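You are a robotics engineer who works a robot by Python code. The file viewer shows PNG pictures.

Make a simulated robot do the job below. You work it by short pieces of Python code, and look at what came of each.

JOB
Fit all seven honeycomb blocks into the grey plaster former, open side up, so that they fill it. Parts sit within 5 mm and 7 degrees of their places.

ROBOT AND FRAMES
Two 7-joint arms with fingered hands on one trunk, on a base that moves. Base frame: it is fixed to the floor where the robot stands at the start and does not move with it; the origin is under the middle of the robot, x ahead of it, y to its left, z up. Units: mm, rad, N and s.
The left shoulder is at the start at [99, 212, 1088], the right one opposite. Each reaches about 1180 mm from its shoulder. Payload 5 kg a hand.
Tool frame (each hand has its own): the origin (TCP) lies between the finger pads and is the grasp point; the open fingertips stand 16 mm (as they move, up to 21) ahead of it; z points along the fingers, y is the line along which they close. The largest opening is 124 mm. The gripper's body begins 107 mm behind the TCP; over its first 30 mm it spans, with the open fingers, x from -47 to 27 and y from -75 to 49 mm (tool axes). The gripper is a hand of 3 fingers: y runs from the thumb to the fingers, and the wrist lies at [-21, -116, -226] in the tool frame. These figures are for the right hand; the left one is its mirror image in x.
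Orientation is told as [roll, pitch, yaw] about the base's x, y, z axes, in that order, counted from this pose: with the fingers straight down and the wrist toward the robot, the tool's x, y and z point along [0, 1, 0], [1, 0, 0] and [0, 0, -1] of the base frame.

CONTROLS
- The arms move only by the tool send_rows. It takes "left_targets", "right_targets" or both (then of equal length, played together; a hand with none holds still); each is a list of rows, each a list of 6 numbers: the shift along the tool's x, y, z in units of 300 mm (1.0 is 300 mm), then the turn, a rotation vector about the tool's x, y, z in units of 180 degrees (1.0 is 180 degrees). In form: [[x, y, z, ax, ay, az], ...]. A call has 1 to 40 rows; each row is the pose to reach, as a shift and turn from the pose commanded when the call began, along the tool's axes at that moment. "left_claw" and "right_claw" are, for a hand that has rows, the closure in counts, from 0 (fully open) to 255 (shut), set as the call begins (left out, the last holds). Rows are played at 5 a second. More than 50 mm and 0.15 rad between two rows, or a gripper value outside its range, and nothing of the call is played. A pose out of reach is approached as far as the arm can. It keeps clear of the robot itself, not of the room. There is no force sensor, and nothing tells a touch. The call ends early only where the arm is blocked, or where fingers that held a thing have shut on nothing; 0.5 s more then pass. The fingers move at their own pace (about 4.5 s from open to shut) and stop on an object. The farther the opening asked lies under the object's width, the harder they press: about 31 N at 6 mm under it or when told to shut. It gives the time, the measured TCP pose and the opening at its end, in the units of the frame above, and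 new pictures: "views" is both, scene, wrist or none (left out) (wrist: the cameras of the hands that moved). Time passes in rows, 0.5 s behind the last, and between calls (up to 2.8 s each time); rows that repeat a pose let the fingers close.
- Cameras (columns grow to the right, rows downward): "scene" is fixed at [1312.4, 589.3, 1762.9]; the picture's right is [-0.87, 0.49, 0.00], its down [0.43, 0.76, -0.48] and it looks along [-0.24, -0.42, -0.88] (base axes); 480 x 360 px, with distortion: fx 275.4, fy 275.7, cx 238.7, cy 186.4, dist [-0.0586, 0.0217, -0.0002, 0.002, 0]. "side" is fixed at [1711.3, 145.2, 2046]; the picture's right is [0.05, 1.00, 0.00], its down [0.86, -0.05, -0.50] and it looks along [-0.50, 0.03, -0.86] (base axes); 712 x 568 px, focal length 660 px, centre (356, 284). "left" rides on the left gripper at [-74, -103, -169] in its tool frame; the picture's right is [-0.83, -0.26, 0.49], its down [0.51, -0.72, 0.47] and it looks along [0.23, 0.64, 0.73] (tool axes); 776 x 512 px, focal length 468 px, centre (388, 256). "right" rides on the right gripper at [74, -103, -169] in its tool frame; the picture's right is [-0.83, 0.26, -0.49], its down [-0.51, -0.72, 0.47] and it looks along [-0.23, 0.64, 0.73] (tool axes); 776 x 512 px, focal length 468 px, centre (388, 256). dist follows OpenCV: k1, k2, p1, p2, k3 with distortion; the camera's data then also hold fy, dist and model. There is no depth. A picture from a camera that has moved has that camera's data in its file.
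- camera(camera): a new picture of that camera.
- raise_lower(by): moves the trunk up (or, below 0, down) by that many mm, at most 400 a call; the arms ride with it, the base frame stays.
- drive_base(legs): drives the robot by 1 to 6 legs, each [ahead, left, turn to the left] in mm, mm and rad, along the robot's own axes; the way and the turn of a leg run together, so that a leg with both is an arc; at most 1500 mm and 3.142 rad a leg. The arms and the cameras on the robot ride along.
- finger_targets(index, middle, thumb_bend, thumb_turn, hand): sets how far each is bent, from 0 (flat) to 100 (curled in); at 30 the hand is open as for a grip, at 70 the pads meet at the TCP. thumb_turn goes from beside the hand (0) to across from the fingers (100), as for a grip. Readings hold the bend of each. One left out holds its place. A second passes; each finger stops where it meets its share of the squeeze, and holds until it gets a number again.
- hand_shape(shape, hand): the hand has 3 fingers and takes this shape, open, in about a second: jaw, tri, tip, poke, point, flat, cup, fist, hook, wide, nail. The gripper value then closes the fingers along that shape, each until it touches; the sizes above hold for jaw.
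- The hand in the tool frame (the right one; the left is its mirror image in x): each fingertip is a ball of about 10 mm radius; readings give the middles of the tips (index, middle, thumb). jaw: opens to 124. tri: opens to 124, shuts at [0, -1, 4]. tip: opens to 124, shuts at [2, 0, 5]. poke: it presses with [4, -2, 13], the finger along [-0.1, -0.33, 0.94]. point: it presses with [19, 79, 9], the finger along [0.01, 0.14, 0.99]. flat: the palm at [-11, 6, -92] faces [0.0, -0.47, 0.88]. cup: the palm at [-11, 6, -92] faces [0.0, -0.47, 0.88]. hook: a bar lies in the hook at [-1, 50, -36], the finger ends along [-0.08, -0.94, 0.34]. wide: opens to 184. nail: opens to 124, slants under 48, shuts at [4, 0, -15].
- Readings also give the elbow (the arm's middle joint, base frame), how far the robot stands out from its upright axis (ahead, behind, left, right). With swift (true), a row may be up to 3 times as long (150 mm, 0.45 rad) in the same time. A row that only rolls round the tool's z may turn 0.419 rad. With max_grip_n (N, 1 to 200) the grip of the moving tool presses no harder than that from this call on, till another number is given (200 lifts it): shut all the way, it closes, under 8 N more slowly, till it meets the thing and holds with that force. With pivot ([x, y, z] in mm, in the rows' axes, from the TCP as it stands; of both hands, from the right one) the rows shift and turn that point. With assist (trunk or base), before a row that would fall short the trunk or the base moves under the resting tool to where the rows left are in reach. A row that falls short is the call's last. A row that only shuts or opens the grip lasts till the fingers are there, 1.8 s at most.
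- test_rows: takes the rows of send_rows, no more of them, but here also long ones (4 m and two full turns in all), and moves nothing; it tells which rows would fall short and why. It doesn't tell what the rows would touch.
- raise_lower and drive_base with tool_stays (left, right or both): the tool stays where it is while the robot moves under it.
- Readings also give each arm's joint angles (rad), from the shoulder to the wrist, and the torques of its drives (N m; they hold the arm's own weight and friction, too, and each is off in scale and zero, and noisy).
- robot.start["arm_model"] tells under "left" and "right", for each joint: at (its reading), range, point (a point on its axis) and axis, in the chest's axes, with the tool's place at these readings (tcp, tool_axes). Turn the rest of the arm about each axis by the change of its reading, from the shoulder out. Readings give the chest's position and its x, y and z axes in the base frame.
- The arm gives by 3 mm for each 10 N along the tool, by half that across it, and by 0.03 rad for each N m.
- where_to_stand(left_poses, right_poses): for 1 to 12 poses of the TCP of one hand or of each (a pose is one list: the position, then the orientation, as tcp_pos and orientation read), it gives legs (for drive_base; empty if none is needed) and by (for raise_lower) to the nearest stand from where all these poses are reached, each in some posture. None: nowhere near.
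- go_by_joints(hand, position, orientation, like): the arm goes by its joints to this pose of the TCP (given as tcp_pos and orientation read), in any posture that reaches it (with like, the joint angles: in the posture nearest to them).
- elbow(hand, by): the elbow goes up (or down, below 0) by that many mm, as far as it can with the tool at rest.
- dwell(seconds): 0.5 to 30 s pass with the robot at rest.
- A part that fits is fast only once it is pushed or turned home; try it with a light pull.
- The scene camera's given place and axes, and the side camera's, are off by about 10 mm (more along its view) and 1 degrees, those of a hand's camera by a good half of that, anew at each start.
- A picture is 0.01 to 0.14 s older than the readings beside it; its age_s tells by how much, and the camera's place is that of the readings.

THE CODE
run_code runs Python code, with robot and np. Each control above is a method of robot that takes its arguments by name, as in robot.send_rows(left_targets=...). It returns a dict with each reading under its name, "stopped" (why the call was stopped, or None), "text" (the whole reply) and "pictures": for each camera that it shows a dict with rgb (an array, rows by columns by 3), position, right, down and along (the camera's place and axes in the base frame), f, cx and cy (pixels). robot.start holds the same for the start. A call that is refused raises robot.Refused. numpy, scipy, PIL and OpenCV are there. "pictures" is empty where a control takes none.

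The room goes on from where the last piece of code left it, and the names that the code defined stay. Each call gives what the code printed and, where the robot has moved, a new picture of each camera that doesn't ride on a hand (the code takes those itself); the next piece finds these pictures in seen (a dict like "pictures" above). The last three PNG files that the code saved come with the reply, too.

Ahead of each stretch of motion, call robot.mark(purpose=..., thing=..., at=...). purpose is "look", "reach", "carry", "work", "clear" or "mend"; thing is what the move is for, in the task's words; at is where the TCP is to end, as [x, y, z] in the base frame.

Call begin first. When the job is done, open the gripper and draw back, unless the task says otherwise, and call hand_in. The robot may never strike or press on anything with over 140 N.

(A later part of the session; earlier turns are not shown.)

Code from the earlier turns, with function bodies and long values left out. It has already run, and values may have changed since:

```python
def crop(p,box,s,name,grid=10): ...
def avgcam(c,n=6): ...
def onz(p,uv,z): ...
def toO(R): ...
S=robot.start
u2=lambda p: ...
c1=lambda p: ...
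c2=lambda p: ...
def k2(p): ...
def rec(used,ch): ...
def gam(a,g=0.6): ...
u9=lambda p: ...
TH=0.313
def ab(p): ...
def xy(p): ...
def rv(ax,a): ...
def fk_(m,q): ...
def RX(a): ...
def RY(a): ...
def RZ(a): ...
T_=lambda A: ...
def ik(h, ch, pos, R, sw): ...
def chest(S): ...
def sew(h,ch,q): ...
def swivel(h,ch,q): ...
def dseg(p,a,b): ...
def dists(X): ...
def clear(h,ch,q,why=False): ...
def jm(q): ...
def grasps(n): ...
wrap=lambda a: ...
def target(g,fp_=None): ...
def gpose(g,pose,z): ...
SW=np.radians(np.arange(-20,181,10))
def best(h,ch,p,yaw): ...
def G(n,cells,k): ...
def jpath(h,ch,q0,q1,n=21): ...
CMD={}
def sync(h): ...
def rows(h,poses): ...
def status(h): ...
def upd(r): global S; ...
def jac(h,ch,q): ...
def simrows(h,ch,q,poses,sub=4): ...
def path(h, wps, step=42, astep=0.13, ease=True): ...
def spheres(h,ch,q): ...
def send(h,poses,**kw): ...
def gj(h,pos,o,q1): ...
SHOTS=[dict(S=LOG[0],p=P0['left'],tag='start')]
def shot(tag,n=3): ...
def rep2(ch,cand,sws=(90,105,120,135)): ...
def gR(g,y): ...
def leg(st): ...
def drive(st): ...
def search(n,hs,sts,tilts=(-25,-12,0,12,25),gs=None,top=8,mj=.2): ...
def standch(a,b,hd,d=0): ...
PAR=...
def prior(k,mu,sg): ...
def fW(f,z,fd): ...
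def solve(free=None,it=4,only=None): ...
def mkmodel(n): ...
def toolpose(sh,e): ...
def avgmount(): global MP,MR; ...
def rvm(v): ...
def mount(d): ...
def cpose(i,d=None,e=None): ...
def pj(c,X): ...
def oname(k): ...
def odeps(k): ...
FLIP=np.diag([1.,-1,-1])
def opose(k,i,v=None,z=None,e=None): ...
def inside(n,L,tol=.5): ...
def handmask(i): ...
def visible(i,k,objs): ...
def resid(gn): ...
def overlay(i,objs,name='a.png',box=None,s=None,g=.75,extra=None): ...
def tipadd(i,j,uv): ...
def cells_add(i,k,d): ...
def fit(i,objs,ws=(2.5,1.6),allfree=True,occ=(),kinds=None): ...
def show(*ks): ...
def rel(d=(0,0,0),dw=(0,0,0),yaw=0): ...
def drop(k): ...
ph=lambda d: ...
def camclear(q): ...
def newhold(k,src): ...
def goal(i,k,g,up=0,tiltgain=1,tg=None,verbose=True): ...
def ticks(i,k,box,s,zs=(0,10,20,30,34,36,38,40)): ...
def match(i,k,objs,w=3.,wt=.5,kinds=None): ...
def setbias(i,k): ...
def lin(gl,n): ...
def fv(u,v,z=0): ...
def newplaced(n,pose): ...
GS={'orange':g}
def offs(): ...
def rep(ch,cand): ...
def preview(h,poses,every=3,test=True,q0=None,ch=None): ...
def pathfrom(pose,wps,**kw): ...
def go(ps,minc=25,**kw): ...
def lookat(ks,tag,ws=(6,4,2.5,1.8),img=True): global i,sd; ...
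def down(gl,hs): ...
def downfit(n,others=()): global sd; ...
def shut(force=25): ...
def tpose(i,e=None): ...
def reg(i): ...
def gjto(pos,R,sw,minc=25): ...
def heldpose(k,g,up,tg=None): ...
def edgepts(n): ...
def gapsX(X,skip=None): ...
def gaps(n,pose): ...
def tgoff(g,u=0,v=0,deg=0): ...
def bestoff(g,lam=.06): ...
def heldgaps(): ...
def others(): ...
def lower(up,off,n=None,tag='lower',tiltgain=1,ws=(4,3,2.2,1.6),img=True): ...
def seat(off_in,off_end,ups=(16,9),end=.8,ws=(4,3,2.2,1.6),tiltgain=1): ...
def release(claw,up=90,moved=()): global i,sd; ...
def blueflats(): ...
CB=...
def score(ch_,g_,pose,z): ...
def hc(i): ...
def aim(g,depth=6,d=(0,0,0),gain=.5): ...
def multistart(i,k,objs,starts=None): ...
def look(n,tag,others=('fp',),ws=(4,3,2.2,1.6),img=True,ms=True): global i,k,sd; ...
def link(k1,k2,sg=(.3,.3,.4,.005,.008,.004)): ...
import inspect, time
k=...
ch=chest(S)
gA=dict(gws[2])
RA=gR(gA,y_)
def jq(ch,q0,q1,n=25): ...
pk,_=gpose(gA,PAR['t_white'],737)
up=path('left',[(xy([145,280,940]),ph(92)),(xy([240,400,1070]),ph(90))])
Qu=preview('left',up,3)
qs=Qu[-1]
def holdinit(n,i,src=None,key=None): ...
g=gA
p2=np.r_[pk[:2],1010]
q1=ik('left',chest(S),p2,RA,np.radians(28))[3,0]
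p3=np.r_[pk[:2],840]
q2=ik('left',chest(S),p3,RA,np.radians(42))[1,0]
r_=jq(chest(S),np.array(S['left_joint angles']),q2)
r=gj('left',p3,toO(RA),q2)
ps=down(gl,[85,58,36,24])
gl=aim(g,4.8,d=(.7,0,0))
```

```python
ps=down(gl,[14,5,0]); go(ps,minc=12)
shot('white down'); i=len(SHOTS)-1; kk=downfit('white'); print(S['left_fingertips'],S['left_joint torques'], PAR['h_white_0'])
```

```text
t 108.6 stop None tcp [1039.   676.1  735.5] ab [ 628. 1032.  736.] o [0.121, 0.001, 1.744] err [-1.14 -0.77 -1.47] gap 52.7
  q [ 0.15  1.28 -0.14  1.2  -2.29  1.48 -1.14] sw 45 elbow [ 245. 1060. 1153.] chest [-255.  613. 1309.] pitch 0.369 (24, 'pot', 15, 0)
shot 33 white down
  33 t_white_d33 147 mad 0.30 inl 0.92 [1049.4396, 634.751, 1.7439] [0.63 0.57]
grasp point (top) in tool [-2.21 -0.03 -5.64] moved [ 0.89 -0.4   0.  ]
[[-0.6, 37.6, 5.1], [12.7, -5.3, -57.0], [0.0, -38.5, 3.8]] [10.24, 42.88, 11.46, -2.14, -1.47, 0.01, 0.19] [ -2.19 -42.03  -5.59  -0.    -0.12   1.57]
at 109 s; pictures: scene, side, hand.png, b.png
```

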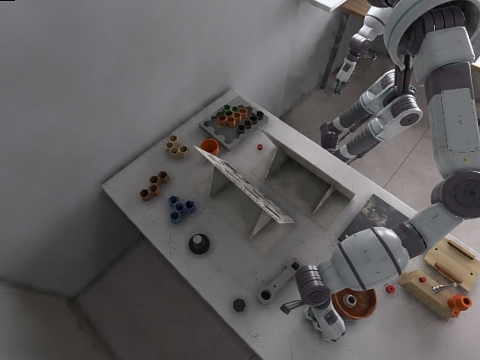

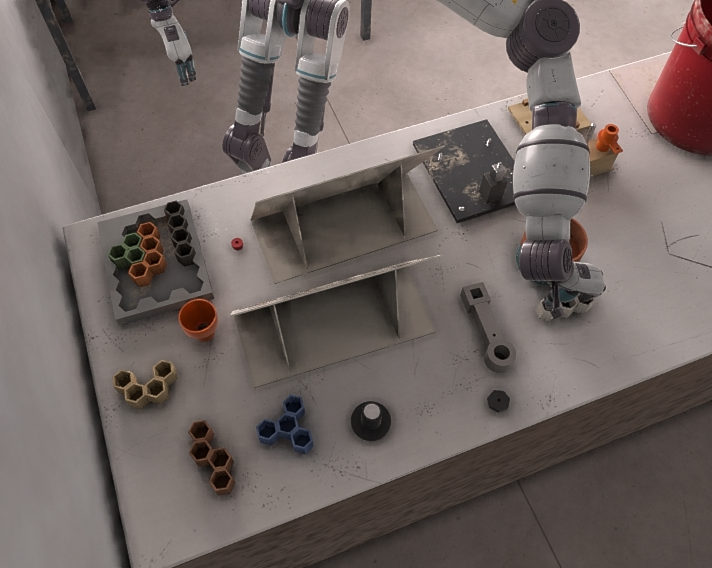

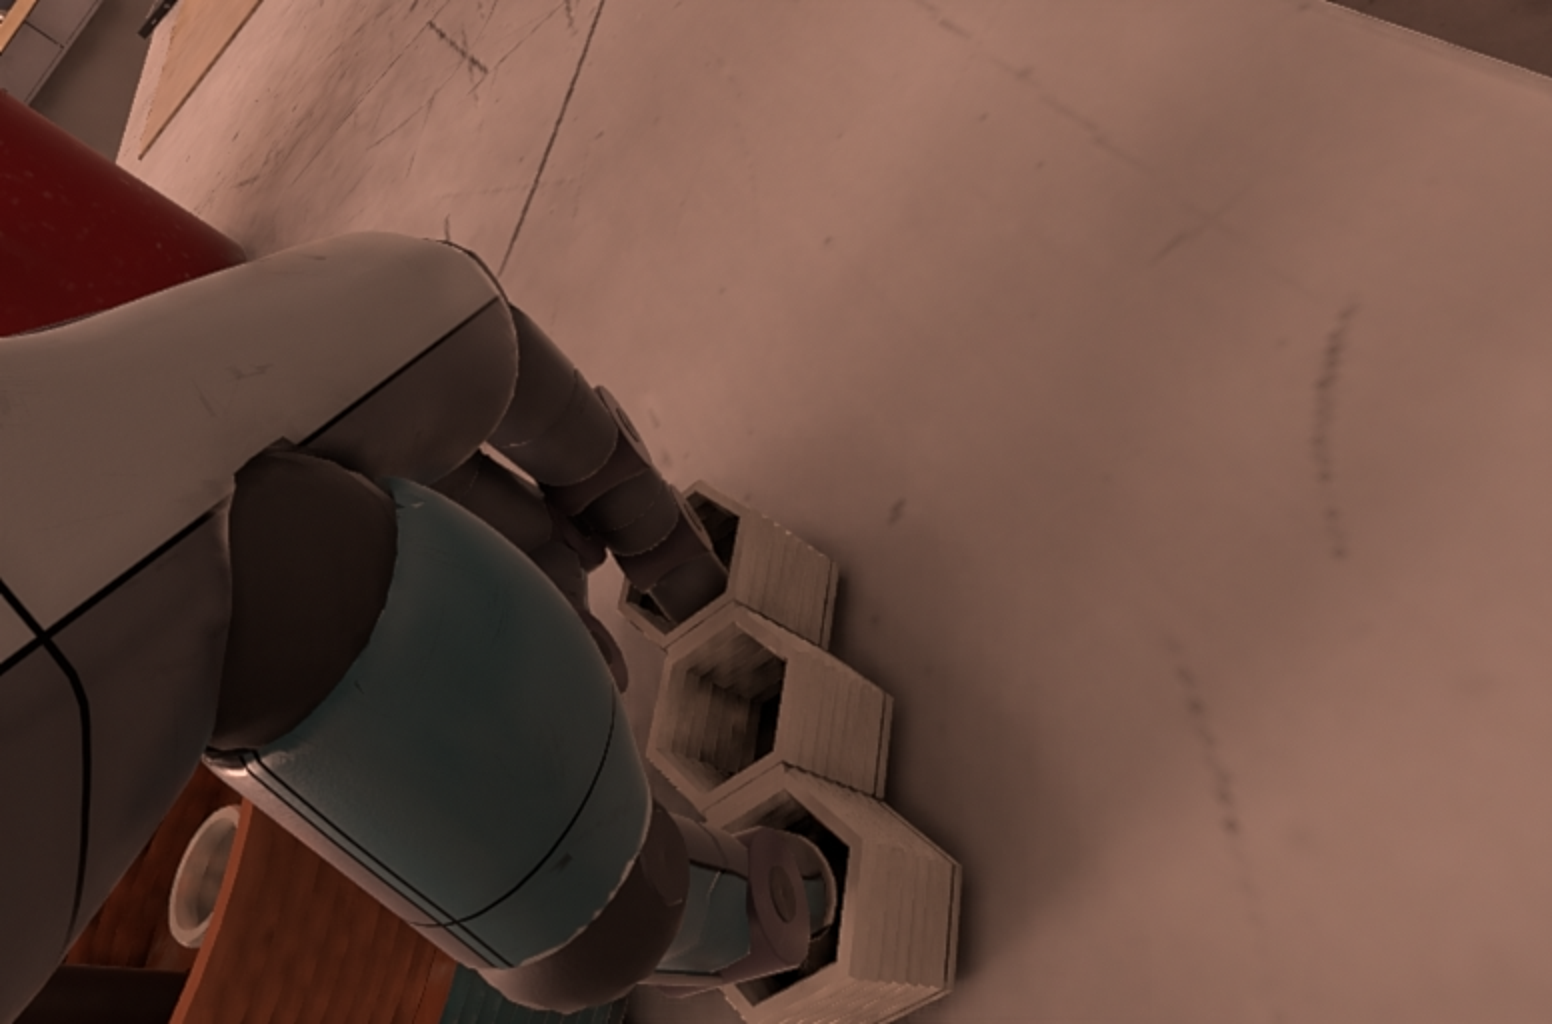

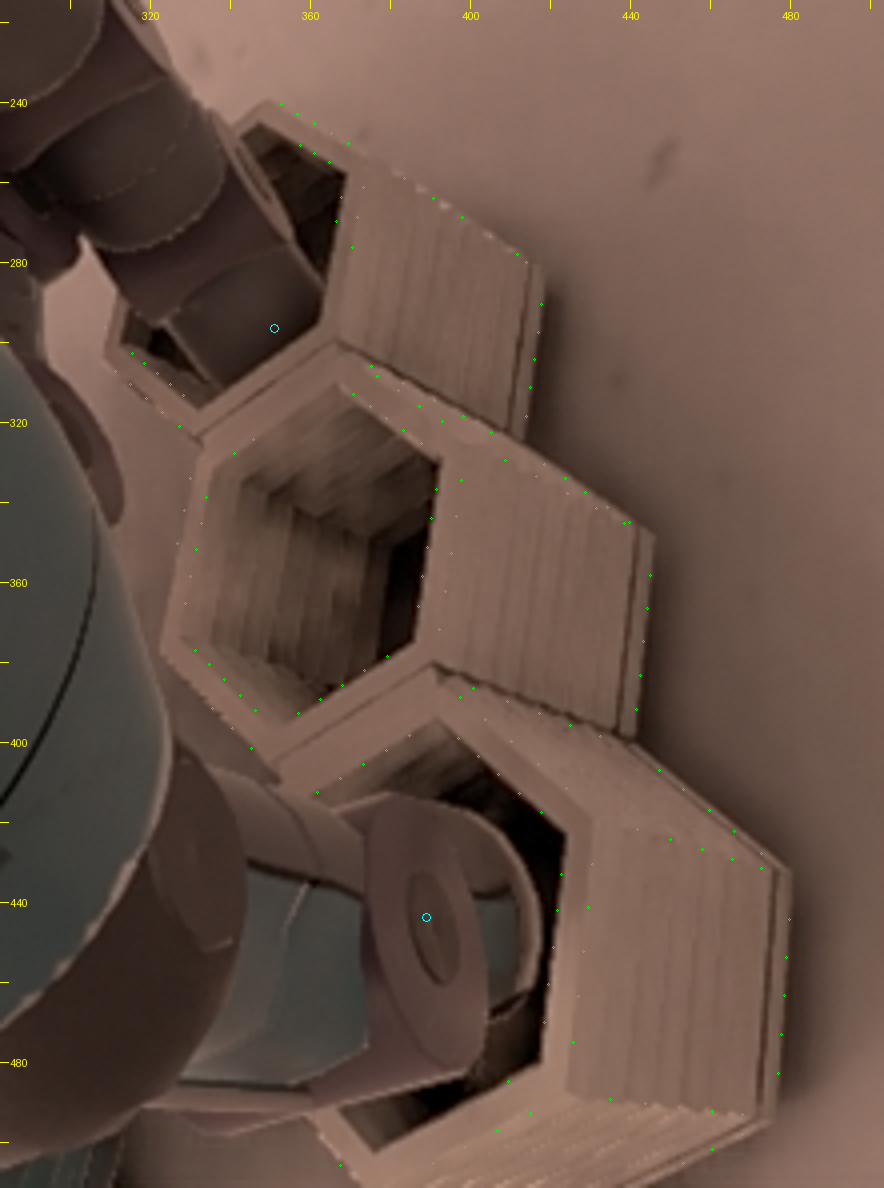

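```python
send('left',[rel(d=(-1.2,0,0))],left_claw=255,max_grip_n=25); print(S['left_fingertips'],S['left_bend'])
look('white','shut',others=())
```

```text
t 109.3 stop None tcp [1040.3  676.9  736.6] ab [ 630. 1032.  737.] o [0.121, 0.001, 1.744] err [-1.01 -0.18 -0.22] gap 46.2
  q [ 0.15  1.28 -0.15  1.19 -2.29  1.48 -1.14] sw 44 elbow [ 246. 1055. 1154.] chest [-255.  613. 1309.] pitch 0.369 (25, 'pot', 15, 0)
[[-1.0, 32.8, 5.0], [12.7, -5.3, -57.0], [-0.1, -35.3, 4.4]] [54.0, 93.0, 55.0, 100.0]
shot 34 white shut
multistart score 123
  34 h_white_1 134 mad 0.06 inl 1.00 [-1.5452, -42.2527, -5.7136, -0.0015, -0.1181, 1.5766] [0.47 0.42]
at 109 s; pictures: scene, side, hand.png, a.png
```

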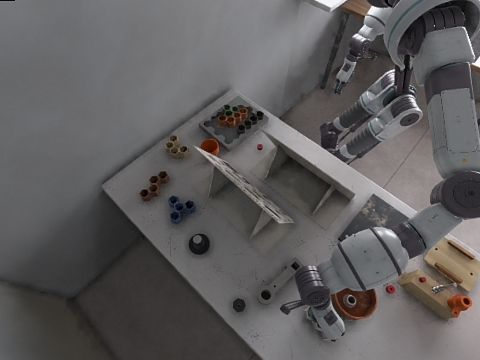

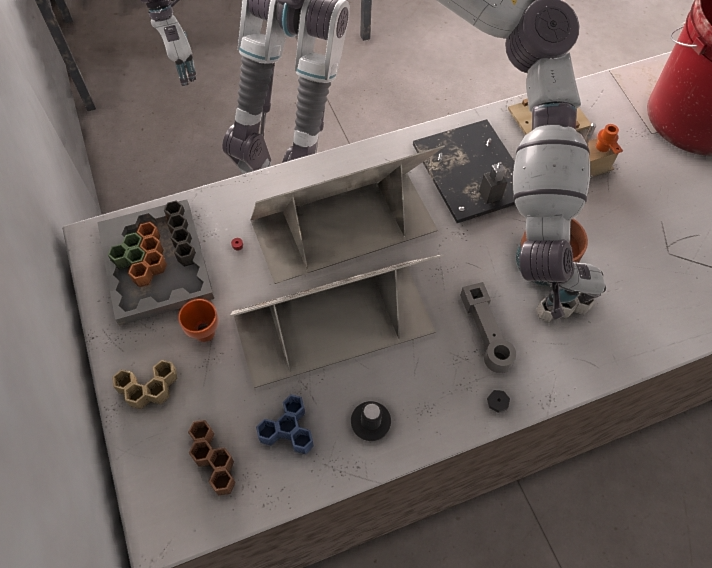

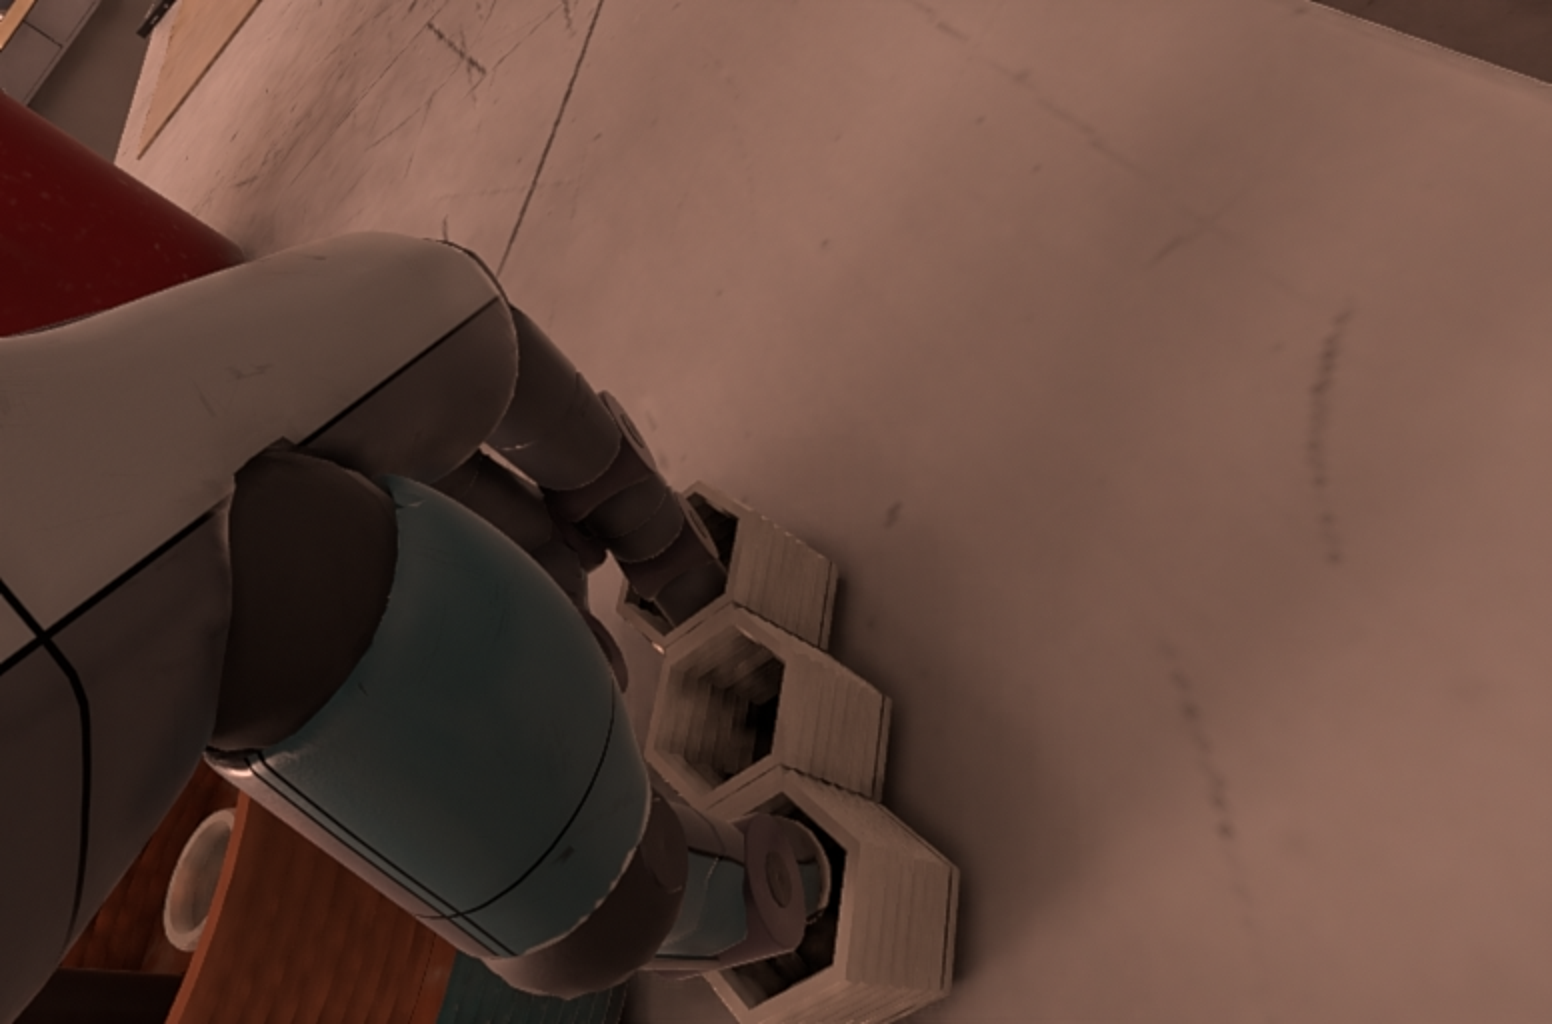

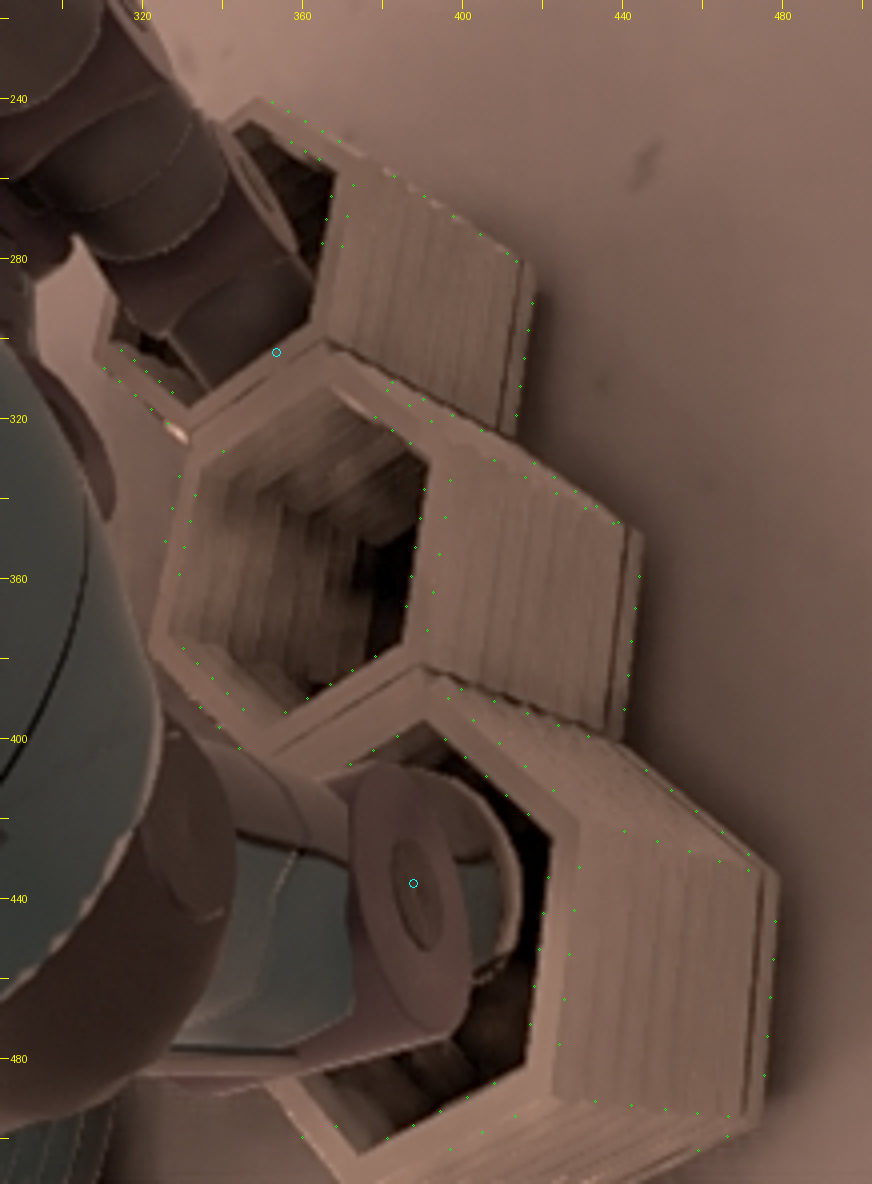

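```python
def scoreB(ch_,g_,pose,z):
    p_,y_=gpose(g_,pose,z);Q=ik('left',ch_,p_,gR(g_,y_),SW)
    if Q is None or Q[0,0,3]<.5: return -300,0,0
    c=np.minimum(clear('left',ch_,Q[1]),70); c[~(jm(Q[1])>.15)|(camclear(Q[1])<70)]=-200
    c3=np.minimum(np.minimum(c[:-2],c[2:]),c[1:-1]); j=c3.argmax(); return c3[j],round(np.degrees(wrap(y_-TH))),round(np.degrees(SW[j+1]))
cands={'white':[gA],'blue':[dict(c,tilt=t) for c in CB['blue'] if 10 in c['cells'] for t in (-8,0,8)],
       'brown':[dict(c,tilt=t) for c in CB['brown'] for t in (-8,0,8)],'tan':[dict(c,tilt=t) for c in CB['tan'] for t in (-8,0,8)]}
print([(c['cells'],c['k'],c['off'],c['need']) for c in CB['brown']+CB['tan']])
t0=time.time(); out=[]
for b_ in (340,380,420,460,500,540):
  for hd in (-55,-65,-75,-85,-95):
    for d_ in (0,70,130):
        ch_=standch(-279,b_,hd,d_); row={}
        for n,cs in cands.items():
            bst=None
            for c in cs:
                s2=scoreB(ch_,c,target(c,PAR['fp']),748)
                s1=(70,0,0) if n=='white' or s2[0]<-100 else scoreB(ch_,c,PAR['t_'+n],736)
                v=min(s1[0],s2[0])-.5*abs(c['tilt'])*(n!='white')
                if bst is None or v>bst[0]: bst=(round(v),c['cells'],c['k'],c['tilt'],s1[1:],s2[1:])
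            row[n]=bst
        out.append((min(v[0] for v in row.values()),b_,hd,d_,row))
print(time.time()-t0)
out.sort(key=lambda r:-r[0])
for r_ in out[:10]:
    print(r_[:4]); [print('    ',n,v) for n,v in r_[4].items()]
```

```text
[((None, 15), 1, 0, ['rim', 'blue']), ((None, 15), 4, 0, ['rim', 'blue']), ((15, None), 1, 0, ['blue', 'rim']), ((15, None), 4, 0, ['blue', 'rim']), ((10, 21), 1, 10, ['in', 'in']), ((10, 21), 4, 10, ['in', 'in']), ((21, 10), 1, 10, ['in', 'in']), ((21, 10), 4, 10, ['in', 'in']), ((16, 5), 1, 10, ['in', 'in']), ((16, 5), 4, 10, ['in', 'in']), ((5, 16), 1, 10, ['in', 'in']), ((5, 16), 4, 10, ['in', 'in']), ((17, 6), 3, 5, ['in', 'in']), ((6, 17), 3, 5, ['in', 'in']), ((11, 7), 3, 5, ['in', 'in']), ((7, 11), 3, 5, ['in', 'in'])]
9.744353294372559
(38, 380, -85, 0)
     white (70, (25, 23), 3, 7, (0, 0), (178, 70))
     blue (41, (10, 'in'), 5, 0, (-95, 120), (178, 70))
     brown (40, (16, 5), 1, 8, (18, 90), (88, 70))
     tan (38, (17, 6), 3, 0, (-66, 60), (88, 80))
(38, 420, -85, 0)
     white (70, (25, 23), 3, 7, (0, 0), (178, 70))
     blue (43, (10, 'in'), 5, 0, (-95, 120), (178, 80))
     brown (40, (16, 5), 1, 8, (18, 90), (88, 70))
     tan (38, (17, 6), 3, 0, (-66, 60), (88, 100))
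(38, 460, -85, 0)
     white (70, (25, 23), 3, 7, (0, 0), (178, 70))
     blue (41, (10, 'in'), 5, 0, (-95, 110), (178, 80))
     brown (40, (16, 5), 1, 8, (18, 90), (88, 70))
     tan (38, (17, 6), 3, 0, (-66, 60), (88, 80))
(38, 500, -95, 0)
     white (70, (25, 23), 3, 7, (0, 0), (178, 70))
     blue (43, (10, 'in'), 5, 0, (-95, 120), (178, 70))
     brown (40, (16, 5), 1, 8, (18, 90), (88, 60))
     tan (38, (17, 6), 3, 0, (-66, 60), (88, 80))
(38, 540, -85, 0)
     white (70, (25, 23), 3, 7, (0, 0), (178, 70))
     blue (40, (10, 'in'), 5, 0, (-95, 110), (178, 80))
     brown (40, (16, 5), 1, 8, (18, 100), (88, 70))
     tan (38, (17, 6), 3, 0, (-66, 70), (88, 90))
(38, 540, -95, 0)
     white (70, (25, 23), 3, 7, (0, 0), (178, 70))
     blue (43, (10, 'in'), 5, 0, (-95, 120), (178, 80))
     brown (40, (16, 5), 1, 8, (18, 100), (88, 60))
     tan (38, (17, 6), 3, 0, (-66, 60), (88, 90))
(37, 460, -95, 0)
     white (70, (25, 23), 3, 7, (0, 0), (178, 60))
     blue (37, (10, 'in'), 5, 0, (-95, 120), (178, 60))
     brown (40, (16, 5), 1, 8, (18, 90), (88, 60))
     tan (38, (17, 6), 3, 0, (-66, 50), (88, 70))
(37, 500, -85, 0)
     white (70, (25, 23), 3, 7, (0, 0), (178, 70))
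     blue (41, (10, 'in'), 5, 0, (-95, 110), (178, 80))
     brown (37, (16, 5), 1, 8, (18, 90), (88, 70))
     tan (38, (17, 6), 3, 0, (-66, 70), (88, 90))
(36, 380, -75, 0)
     white (70, (25, 23), 3, 7, (0, 0), (178, 80))
     blue (36, (10, 'in'), 5, 0, (-95, 110), (178, 80))
     brown (39, (16, 5), 1, 8, (18, 90), (88, 80))
     tan (38, (17, 6), 3, 0, (-66, 70), (88, 90))
(35, 340, -75, 0)
     white (70, (25, 23), 3, 7, (0, 0), (178, 80))
     blue (35, (10, 'in'), 5, 0, (-95, 110), (178, 80))
     brown (40, (16, 5), 1, 8, (18, 90), (88, 80))
     tan (38, (17, 6), 3, 0, (-66, 70), (88, 100))
at 109 s; pictures: none, as the robot has not moved
```

```python
gB=[c for c in CB['blue'] if c['cells']==(10,'in')]
gBr=dict(G('brown',(16,5),1),tilt=8); gT=G('tan',(17,6),3)
for st in [(-279,460,-85,0),(-279,500,-90,0),(-279,540,-90,0),(-279,580,-90,0)]:
    ch_=standch(*st); print(st); rep(ch_,[gA]+gB+[gBr,dict(gBr,tilt=0),dict(G('brown',(10,21),4),tilt=8),gT])
ch_=standch(-279,500,-90,0)
for c in [gA,gB[0],gB[2],gBr,gT]:
    for pose,z in ((PAR['t_'+c['n']],736),(target(c,PAR['fp']),748)):
        p_,y_=gpose(c,pose,z); Qs=ik('left',ch_,p_,gR(c,y_),np.radians([60,80,100,120]))
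        if Qs is None: continue
        print(c['n'],z,ab(p_).round(),round(np.degrees(wrap(y_-TH))))
        for q_ in Qs[1]: print('    ',q_,clear('left',ch_,q_,True),camclear(q_))
```

```text
(-279, 460, -85, 0)
white  (25, 23)   3   7  |   81 2222222222222222..... ...222222222222222222 |  177 ...---147777......... ...---147777.........
blue   (10, 'in') 1   0  | far |  177 ...----14777......... ...----14777.........
blue   (10, 'in') 3   0  |   24 ------------......... ......------......... |  177 ...----14777......... ...----14777.........
blue   (10, 'in') 5   0  |  -95 -------01....44...... -------01233444...... |  177 ...----14777......... ...----14777.........
brown  (16, 5)    1   8  |   17 ----000123456........ ......0123456........ |   87 ..................... ........44444........
brown  (16, 5)    1   0  |   17 --------01234........ ......--01234........ |   87 .........5555........ ........55555........
brown  (10, 21)   4   8  |   17 ----000123456........ ......0123456........ |  -92 3210----0134......... 3210...-.............
tan    (17, 6)    3   0  |  -65 -----0334444......... --.....344........... |   87 .........33333....... .........33333.......
(-279, 500, -90, 0)
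white  (25, 23)   3   7  |   81 22222222........2...2 ....2222........22222 |  177 ..c---257777......... ..c---257777.........
blue   (10, 'in') 1   0  | far |  177 ...----24777......... ...----24777.........
blue   (10, 'in') 3   0  |   24 -----------.......... ......-----.......... |  177 ...----24777......... ...----24777.........
blue   (10, 'in') 5   0  |  -95 ------012....444..... ------0122334444..... |  177 ...----24777......... ...----24777.........
brown  (16, 5)    1   8  |   17 ----000123456........ ......0123456........ |   87 ..................... ........4444.........
brown  (16, 5)    1   0  |   17 --------01234........ ......--01234........ |   87 .........5555........ ........55555........
brown  (10, 21)   4   8  |   17 ----000123456........ ......0123456........ |  -92 3110----013.......... 3110.................
tan    (17, 6)    3   0  |  -65 -----1334444......... -.....3344........... |   87 .........33333....... .........33333.......
(-279, 540, -90, 0)
white  (25, 23)   3   7  |   81 1222222.............2 ....222..........2222 |  177 ..----257777......... ..----257777.........
blue   (10, 'in') 1   0  | far |  177 ...----24777......... ...----24777.........
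blue   (10, 'in') 3   0  |   24 -------------........ ......-------........ |  177 ...----24777......... ...----24777.........
blue   (10, 'in') 5   0  |  -95 ------012....44...... ------012233444...... |  177 ...----24777......... ...----24777.........
brown  (16, 5)    1   8  |   17 ---0000123445........ ......0123445........ |   87 ..................... ........44444........
brown  (16, 5)    1   0  |   17 --------01234........ ......--01234........ |   87 .........5555........ ........55555........
brown  (10, 21)   4   8  |   17 ---0000123445........ ......0123445........ |  -92 210------124......... 210-.................
tan    (17, 6)    3   0  |  -65 -----1333444......... -.....33344.......... |   87 .........33333....... .........33333.......
(-279, 580, -90, 0)
white  (25, 23)   3   7  |   81 0122222.............2 ....222..........2222 |  177 ..----247777......... ..----2477777........
blue   (10, 'in') 1   0  | far |  177 ...----14677......... ...----14677.........
blue   (10, 'in') 3   0  |   24 -------------........ ......-------........ |  177 ...----14677......... ...----14677.........
blue   (10, 'in') 5   0  |  -95 -------01....44...... -------01233344...... |  177 ...----14677......... ...----14677.........
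brown  (16, 5)    1   8  |   17 --011111233455....... ......11233455....... |   87 ..................... ........44444........
brown  (16, 5)    1   0  |   17 --------01123........ ......--01123........ |   87 ..........55......... ........55555........
brown  (10, 21)   4   8  |   17 --011111233455....... ......11233455....... |  -92 210------024......... 210....-.............
tan    (17, 6)    3   0  |  -65 -----1333444......... -.....33344.......... |   87 .........33333....... .........33333.......
white 736 [ 631. 1031.  736.] 82
     [-0.99  0.74  0.59  0.53 -1.95  0.96 -1.54] (27, 'pot', 15, 0) [111.55]
     [-1.04  0.82  0.29  0.53 -1.63  0.87 -1.52] (27, 'pot', 15, 0) [111.55]
     [-1.06  0.91 -0.03  0.53 -1.28  0.77 -1.53] (27, 'pot', 15, 0) [111.55]
     [-1.02  0.99 -0.4   0.53 -0.9   0.69 -1.6 ] (27, 'pot', 15, 0) [111.55]
white 748 [236. 115. 748.] 178
     [-0.1   1.2  -0.27  1.6  -1.25  1.04  1.26] (77, 'wall', 11, 0) [101.77]
     [ 0.44  1.39 -1.05  1.6  -0.93  0.81  1.11] (77, 'wall', 11, 0) [110.06]
     [ 1.67  1.33 -2.51  1.6  -0.47  0.65  0.81] (77, 'wall', 11, 0) [111.55]
     [ 1.93  1.11 -3.01  1.6   0.13  0.6   0.37] (77, 'wall', 11, 0) [111.55]
blue 748 [217. 225. 748.] 178
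     [-0.5   1.16  0.05  1.77 -1.34  1.09  1.36] (50, 'board1', 8, 0) [97.85]
     [-0.37  1.42 -0.31  1.77 -1.06  0.83  1.24] (78, 'funnel', 19, 0) [108.79]
     [ 1.88  1.43 -2.79  1.77 -0.64  0.62  0.96] (78, 'funnel', 19, 0) [111.55]
     [ 2.04  1.18  3.11  1.77 -0.01  0.52  0.46] (78, 'funnel', 19, 0) [111.55]
blue 736 [674. 353. 736.] -95
     [-0.66  1.13  0.26  0.79 -0.54  0.85  1.44] (21, 'board2', 8, 0) [106.23]
     [-0.69  1.26 -0.03  0.79 -0.1   0.81  1.26] (34, 'board2', 9, 0) [108.96]
     [-0.56  1.38 -0.49  0.79  0.35  0.82  1.07] (41, 'board2', 9, 0) [110.2]
     [ 0.19  1.46 -1.56  0.79  0.77  0.9   0.92] (44, 'board2', 9, 0) [110.54]
blue 748 [217. 225. 748.] 178
     [-0.5   1.16  0.05  1.77 -1.34  1.09  1.36] (50, 'board1', 8, 0) [97.85]
     [-0.37  1.42 -0.31  1.77 -1.06  0.83  1.24] (78, 'funnel', 19, 0) [108.79]
     [ 1.88  1.43 -2.79  1.77 -0.64  0.62  0.96] (78, 'funnel', 19, 0) [111.55]
     [ 2.04  1.18  3.11  1.77 -0.01  0.52  0.46] (78, 'funnel', 19, 0) [111.55]
brown 736 [699. 190. 736.] 18
     [ 0.2   1.23 -0.52  0.94 -2.35  1.12 -1.45] (26, 'board2', 8, 0) [111.55]
     [ 0.6   1.33 -1.22  0.94 -2.1   0.99 -1.33] (45, 'board2', 9, 0) [111.55]
     [ 1.21  1.31 -2.12  0.94 -1.84  0.84 -1.25] (61, 'wall', 16, 0) [111.55]
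     [ 1.52  1.19 -2.74  0.94 -1.56  0.68 -1.22] (61, 'wall', 16, 0) [111.55]
brown 748 [283. 222. 748.] 88
     [-0.04  1.16 -0.34  1.7  -1.83  1.76  0.16] (44, 'funnel', 18, 0) [111.54]
     [ 0.52  1.36 -1.12  1.7  -1.6   1.49  0.2 ] (44, 'funnel', 18, 0) [111.55]
     [ 1.6   1.3  -2.42  1.7  -1.38  1.22  0.18] (44, 'funnel', 18, 0) [111.55]
     [ 1.9   1.07 -2.94  1.7  -1.11  0.96  0.08] (44, 'funnel', 18, 0) [111.55]
tan 736 [483. 115. 736.] -66
     [-0.58  1.18  0.15  1.52 -2.37  0.39 -2.45] (40, 'board2', 10, 0) [111.55]
     [-0.6   1.41 -0.1   1.52 -2.76  0.25 -1.78] (46, 'board2', 11, 0) [111.55]
     [ 1.87  1.49 -2.82  1.52  2.75  0.25 -0.74] (46, 'board2', 11, 0) [111.55]
     [ 2.01  1.26  3.06  1.52  2.37  0.4  -0.08] (46, 'board2', 11, 0) [111.55]
tan 748 [ 92. 193. 748.] 88
     [ 0.25  0.95 -0.66  1.9  -1.95  1.9   0.65] (13, 'board1', 5, 0) [97.83]
     [ 0.69  1.11 -1.26  1.9  -1.75  1.62  0.73] (38, 'wall', 11, 0) [100.53]
     [ 1.3   1.09 -2.03  1.9  -1.56  1.32  0.76] (38, 'wall', 11, 0) [106.32]
     [ 1.68  0.91 -2.57  1.9  -1.36  1.03  0.72] (38, 'wall', 11, 0) [110.95]
at 109 s; pictures: none, as the robot has not moved
```

```python
ps_=robot.camera(camera='side')['pictures']['side']; pc_=robot.camera(camera='scene')['pictures']['scene']
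for uv in [(366,38),(91,108),(66,20)]: print(uv,ab(onz(ps_,uv,0)).round())
print('right elbow',ab(S['right_elbow']).round(),'tcp',ab(S['right_tcp_pos']).round())
im=crop(gam(avgcam('scene')['rgb'] if isinstance(avgcam('scene',1),dict) else avgcam('scene'),.7),(280,0,480,130),7,None,grid=20)
ch_=standch(-279,500,-90,0); X,r_=spheres('right',ch_,np.array(S['right_joint angles'])); print(ab(X[0]).round())
im.save('a.png')
for uv in [(303,0),(329,11),(345,0),(345,10),(362,20),(366,5)]:
    print(uv,[ab(onz(pc_,uv,z)).round() for z in (700,850,1000)])
```

```text
(366, 38) [[-1214.  1261.     0.]]
(91, 108) [[-1222.     7.     0.]]
(66, 20) [[-1834.    -6.     0.]]
right elbow [-867.  452. 1209.] tcp [-510.  417.  632.]
noise 0.0
noise 0.6631379054197509
[[-491.  493. 1375.]
 [-559.  552. 1343.]
 [-627.  611. 1310.]
 [-696.  670. 1277.]
 [-764.  729. 1245.]
 [-833.  788. 1212.]
 [-799.  726. 1158.]
 [-765.  664. 1104.]
 [-740.  618. 1064.]
 [-714.  572. 1023.]
 [-689.  526.  983.]
 [-664.  480.  943.]
 [-647.  453.  898.]
 [-628.  434.  860.]
 [-609.  412.  818.]
 [-588.  393.  797.]
 [-596.  532.  871.]
 [-620.  496.  889.]
 [-572.  368.  761.]
 [-620.  433.  767.]
 [-614.  446.  811.]]
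(303, 0) [array([[-1023.,  -242.,   700.]]), array([[-757.,  -86.,  850.]]), array([[-491.,   70., 1000.]])]
(329, 11) [array([[-1031.,   -23.,   700.]]), array([[-764.,  103.,  850.]]), array([[-497.,  228., 1000.]])]
(345, 0) [array([[-1239.,   -20.,   700.]]), array([[-942.,  105.,  850.]]), array([[-646.,  230., 1000.]])]
(345, 10) [array([[-1122.,    52.,   700.]]), array([[-842.,  167.,  850.]]), array([[-562.,  281., 1000.]])]
(362, 20) [array([[-1095.,   204.,   700.]]), array([[-819.,  297.,  850.]]), array([[-543.,  390., 1000.]])]
(366, 5) [array([[-1287.,   126.,   700.]]), array([[-984.,  231.,  850.]]), array([[-681.,  335., 1000.]])]
at 109 s; pictures: a.png
```

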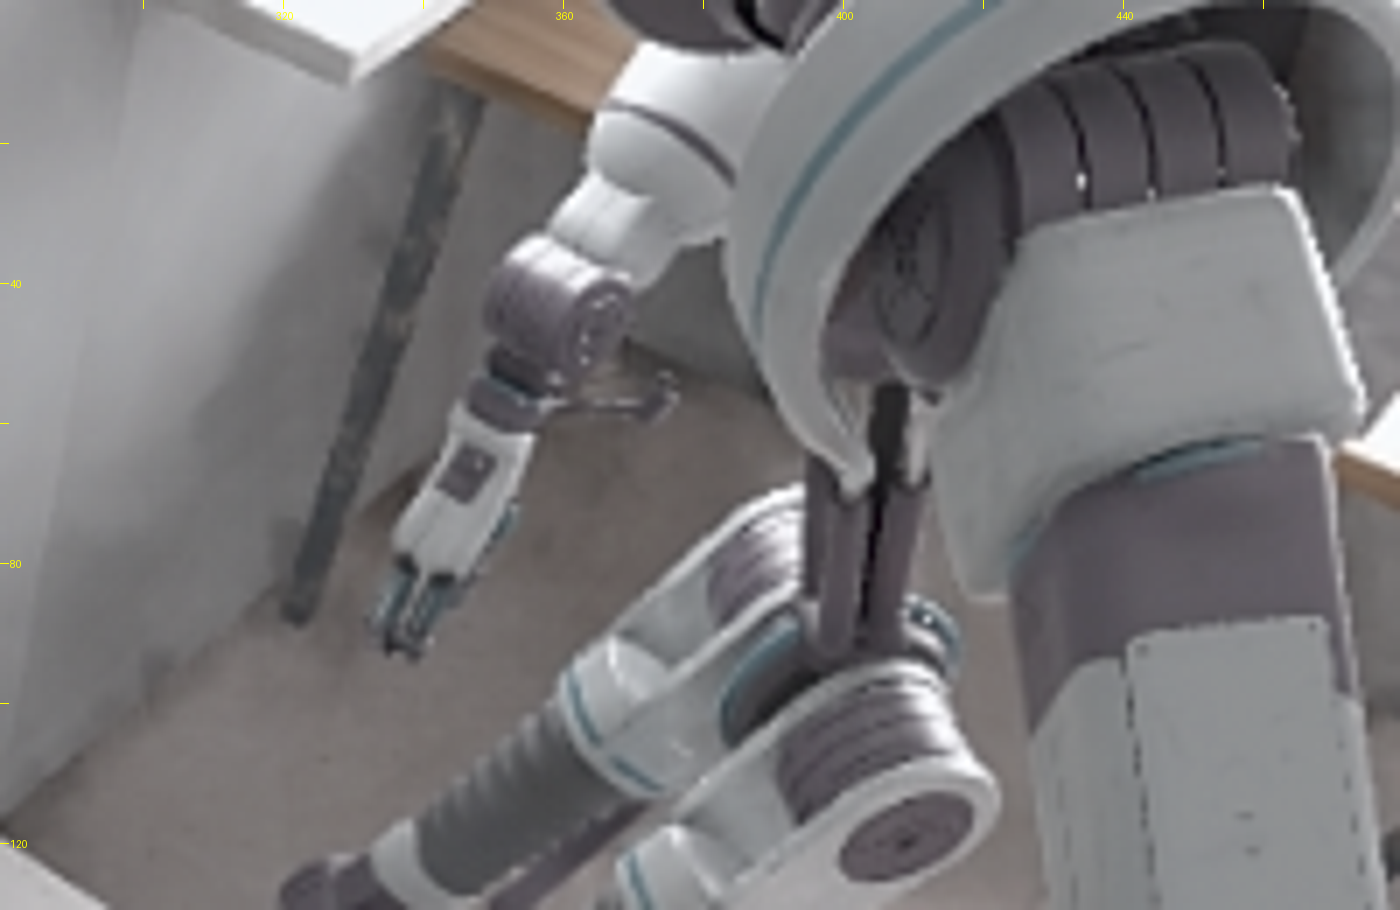

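```python
STB=(-279,500,-90)
Rw=lambda d: gR(gA,TH+np.radians(d))
p0=CMD['left'][0]
lift=path('left',[(p0+[0,0,25],CMD['left'][1]),(xy([636,1028,850]),Rw(86)),(xy([590,985,960]),Rw(130)),(xy([450,930,1005]),Rw(200))])
Q=preview('left',lift,3)
chA0=standch(-279,637,-46.4,0); e_=lift[-1]
q=Q[-1]
for d_ in np.linspace(70,0,8): q=simrows('left',standch(-279,637,-46.4,d_),q,[(e_[0]+[0,0,70-d_],e_[1])])[-1]
print(q,np.degrees(swivel('left',chA0,q)))
for t in np.linspace(0,1,11):
    ch_=standch(-279,637+(500-637)*t,-46.4+(-90+46.4)*t,0); _,E,W,Pt,Rt=sew('left',ch_,q); print(ab(Pt[0]).round(),ab(E[0]).round(),clear('left',ch_,q,True))
hp=heldpose(k,g,55)
dn=pathfrom((Pt[0],Rt[0]),[(xy([300,150,930]),Rw(175)),hp]); preview('left',dn,2,q0=q,ch=ch_)
print(leg(STB))
```

```text
0 [ 631. 1032.  759.] phi 82 [ 0.1   1.33 -0.11  1.22 -2.25  1.49 -1.14] sw 46 (31, 'pot', 18) jm 0.52 cam 111
3 [ 633. 1024.  878.] phi 91 [-0.25  1.44  0.33  1.31 -2.11  1.69 -1.06] sw 43 (103, 'pot', 18) jm 0.32 cam 111
6 [ 611. 1003.  935.] phi 112 [-0.18  1.46  0.36  1.29 -1.95  1.93 -0.76] sw 38 (144, 'stick', 18) jm 0.07 cam 111
9 [585. 981. 964.] phi 134 [-0.63  1.52  0.79  1.28 -1.65  2.01 -0.39] sw 40 (148, 'stick', 18) jm 0.00 cam 111
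12 [550. 963. 985.] phi 155 [-1.18  1.48  1.34  1.32 -1.39  2.01  0.01] sw 40 (152, 'stick', 18) jm -0.03 cam 111
15 [506. 946. 999.] phi 177 [-1.18  1.38  1.39  1.43 -1.18  1.96  0.43] sw 36 (175, 'stick', 18) jm -0.03 cam 105
18 [ 457.  932. 1005.] phi -163 [-1.18  1.25  1.41  1.59 -1.04  1.81  0.79] sw 34 (136, 'board1', 18) jm -0.03 cam 92
19 [ 450.  930. 1005.] phi -160 [-1.18  1.23  1.41  1.61 -1.02  1.78  0.84] sw 33 (129, 'board1', 18) jm -0.03 cam 90
worst (31, 'pot', 18, 0) n 20 jm -0.03 cam 90
every row is in reach
[-1.18  1.3   1.25  1.54 -1.06  1.82  0.88] 42.99451420626536
[ 450.  930. 1075.] [ 159. 1166. 1341.] (174, 'board1', 18, 0)
[ 470.  860. 1075.] [ 198. 1118. 1341.] (177, 'board1', 18, 0)
[ 486.  789. 1075.] [ 234. 1067. 1341.] (148, 'board2', 19, 0)
[ 497.  716. 1075.] [ 267. 1013. 1341.] (135, 'board2', 19, 0)
[ 504.  643. 1075.] [ 297.  956. 1341.] (136, 'board2', 19, 0)
[ 507.  570. 1075.] [ 324.  898. 1341.] (135, 'board2', 18, 0)
[ 505.  496. 1075.] [ 347.  837. 1341.] (136, 'board2', 19, 0)
[ 498.  423. 1075.] [ 367.  775. 1341.] (135, 'board2', 19, 0)
[ 487.  351. 1075.] [ 383.  711. 1341.] (135, 'board2', 19, 0)
[ 471.  280. 1075.] [ 395.  647. 1341.] (142, 'board2', 19, 0)
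[ 451.  210. 1075.] [ 403.  582. 1341.] (129, 'wall', 11, 0)
0 [ 434.  204. 1064.] phi 159 [-1.18  1.3   1.22  1.58 -1.05  1.76  0.94] sw 44 (128, 'wall', 11) jm -0.03 cam 85
2 [ 378.  184. 1019.] phi 167 [-1.18  1.29  1.12  1.7  -1.03  1.53  1.09] sw 50 (124, 'wall', 11) jm -0.03 cam 85
4 [328. 163. 966.] phi 173 [-1.18  1.32  0.99  1.77 -1.02  1.31  1.19] sw 57 (115, 'wall', 11) jm -0.03 cam 91
6 [286. 142. 908.] phi 176 [-1.18  1.42  0.83  1.78 -0.98  1.08  1.21] sw 67 (101, 'wall', 11) jm -0.03 cam 101
8 [252. 123. 843.] phi 178 [-1.18  1.58  0.62  1.75 -0.84  0.85  1.14] sw 81 (85, 'wall', 11) jm -0.03 cam 109
10 [236. 112. 802.] phi 178 [-1.18  1.73  0.46  1.7  -0.62  0.7   0.98] sw 94 (74, 'wall', 11) jm -0.03 cam 111
worst (74, 'wall', 11, 10) n 11 jm -0.03 cam 84
[130.0531411941976, -51.734759153412476, -0.7607963267948965]
at 109 s; pictures: scene, side
```

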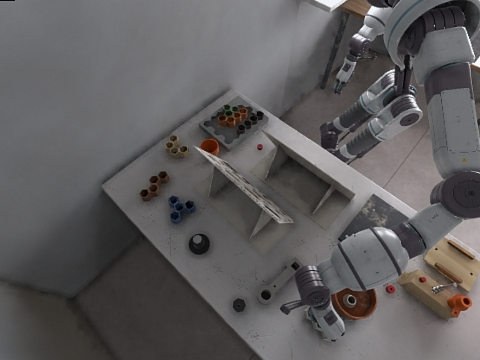

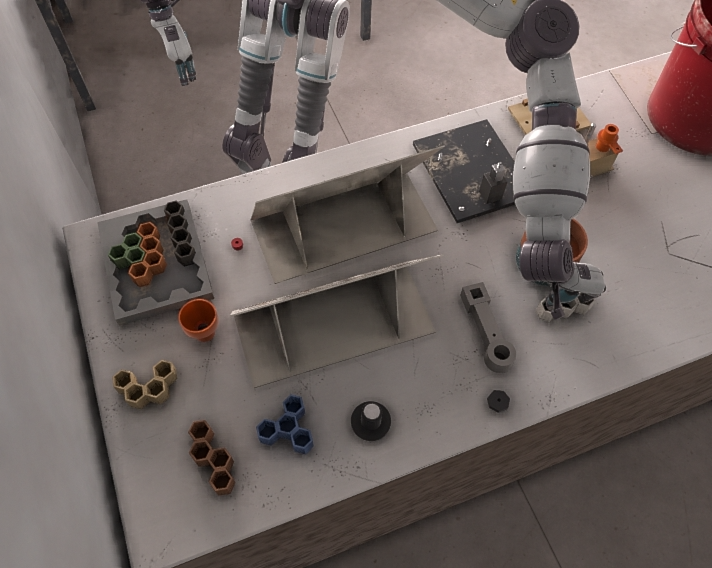

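```python
ch=chest(S)
lift=path('left',[(p0+[0,0,25],CMD['left'][1]),(xy([632,1020,890]),Rw(88))],step=35)
Q=preview('left',lift,3); qs=Q[-1]
chB=standch(*STB,0)
for pos,phi in [((450,930,1005),200),((450,930,1005),215),((400,930,1005),215),((480,960,1005),215)]:
  for sw in (5,15,25):
    q1=ik('left',ch,xy(pos),Rw(phi),np.radians(sw))[1,0]; q=q1
    for d_ in np.linspace(70,0,8): q=simrows('left',standch(-279,637,-46.4,d_),q,[(xy(pos)+[0,0,70-d_],Rw(phi))])[-1]
    cd=min(clear('left',standch(-279,637+(500-637)*t,-46.4+(-90+46.4)*t,0),q)[0] for t in np.linspace(0,1,11))
    q2=ik('left',chB,*hp,np.radians(68))[1,0]
    print(pos,phi,sw,q1,np.round(jq(ch,qs,q1)),'drive',round(cd),q,'down',np.round(jq(chB,q,q2)))
print(q2)
```

```text
0 [ 631. 1032.  755.] phi 82 [ 0.12  1.32 -0.12  1.21 -2.26  1.49 -1.14] sw 46 (31, 'pot', 18) jm 0.52 cam 111
3 [ 631. 1026.  852.] phi 85 [-0.29  1.43  0.32  1.33 -2.14  1.6  -1.1 ] sw 46 (80, 'pot', 18) jm 0.41 cam 111
5 [ 632. 1020.  890.] phi 88 [-0.3   1.41  0.44  1.35 -2.16  1.72 -1.1 ] sw 40 (114, 'pot', 18) jm 0.29 cam 111
worst (31, 'pot', 18, 0) n 6 jm 0.29 cam 111
every row is in reach
(450, 930, 1005) 200 5 [-0.36  1.1   1.01  1.61 -1.3   2.12  0.99] [94. 43.  1. 17. 73.] drive 129 [-0.41  1.14  0.85  1.54 -1.33  2.12  1.01] down [41. 55.  0.  9. 71.]
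(450, 930, 1005) 200 15 [-0.6   1.16  1.1   1.61 -1.2   1.99  0.95] [87. 43.  3. 17. 78.] drive 129 [-0.67  1.22  0.95  1.54 -1.22  1.99  0.97] down [55. 37.  0.  8. 77.]
(450, 930, 1005) 200 25 [-0.9   1.2   1.25  1.61 -1.11  1.87  0.89] [77. 43.  6. 17. 85.] drive 129 [-0.97  1.28  1.11  1.54 -1.12  1.87  0.92] down [68. 23.  0.  7. 83.]
(450, 930, 1005) 215 5 [-0.44  1.06  1.08  1.63 -1.25  1.98  1.19] [91. 46.  3. 20. 60.] drive 135 [-0.49  1.11  0.94  1.57 -1.28  1.98  1.22] down [47. 59.  0.  9. 57.]
(450, 930, 1005) 215 15 [-0.68  1.11  1.17  1.63 -1.15  1.86  1.14] [82. 47.  7. 20. 68.] drive 135 [-0.74  1.18  1.03  1.57 -1.18  1.86  1.17] down [59. 41.  0.  8. 65.]
(450, 930, 1005) 215 25 [-0.95  1.16  1.3   1.63 -1.05  1.74  1.08] [70. 49. 12. 20. 77.] drive 135 [-1.02  1.23  1.17  1.57 -1.07  1.75  1.12] down [70. 24.  0.  8. 74.]
(400, 930, 1005) 215 5 [-0.53  0.98  1.16  1.77 -1.22  1.96  1.24] [79. 58.  8. 21. 56.] drive 124 [-0.59  1.02  1.04  1.72 -1.27  1.98  1.28] down [53. 63.  0. 10. 52.]
(400, 930, 1005) 215 15 [-0.75  1.03  1.23  1.77 -1.14  1.83  1.18] [70. 60. 14. 21. 65.] drive 138 [-0.82  1.08  1.11  1.72 -1.17  1.85  1.23] down [64. 43.  0. 10. 61.]
(400, 930, 1005) 215 25 [-1.    1.06  1.33  1.77 -1.05  1.71  1.12] [57. 63. 20. 21. 76.] drive 138 [-1.07  1.13  1.23  1.72 -1.08  1.73  1.17] down [72. 23.  0.  9. 71.]
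(480, 960, 1005) 215 5 [-0.42  1.11  1.08  1.5  -1.27  2.01  1.1 ] [93. 35.  1. 19. 66.] drive 125 [-0.47  1.15  0.92  1.44 -1.3   2.01  1.12] down [45. 61.  0.  8. 65.]
(480, 960, 1005) 215 15 [-0.66  1.16  1.16  1.5  -1.17  1.9   1.06] [83. 37.  3. 19. 73.] drive 125 [-0.73  1.22  1.02  1.44 -1.19  1.89  1.08] down [59. 44.  0.  7. 71.]
(480, 960, 1005) 215 25 [-0.94  1.19  1.29  1.5  -1.06  1.79  1.  ] [70. 40.  8. 19. 81.] drive 125 [-1.02  1.27  1.16  1.44 -1.08  1.79  1.03] down [70. 31.  0.  7. 78.]
[-0.13  1.36 -0.29  1.7  -1.12  0.97  1.28]
at 109 s; pictures: scene, side
```

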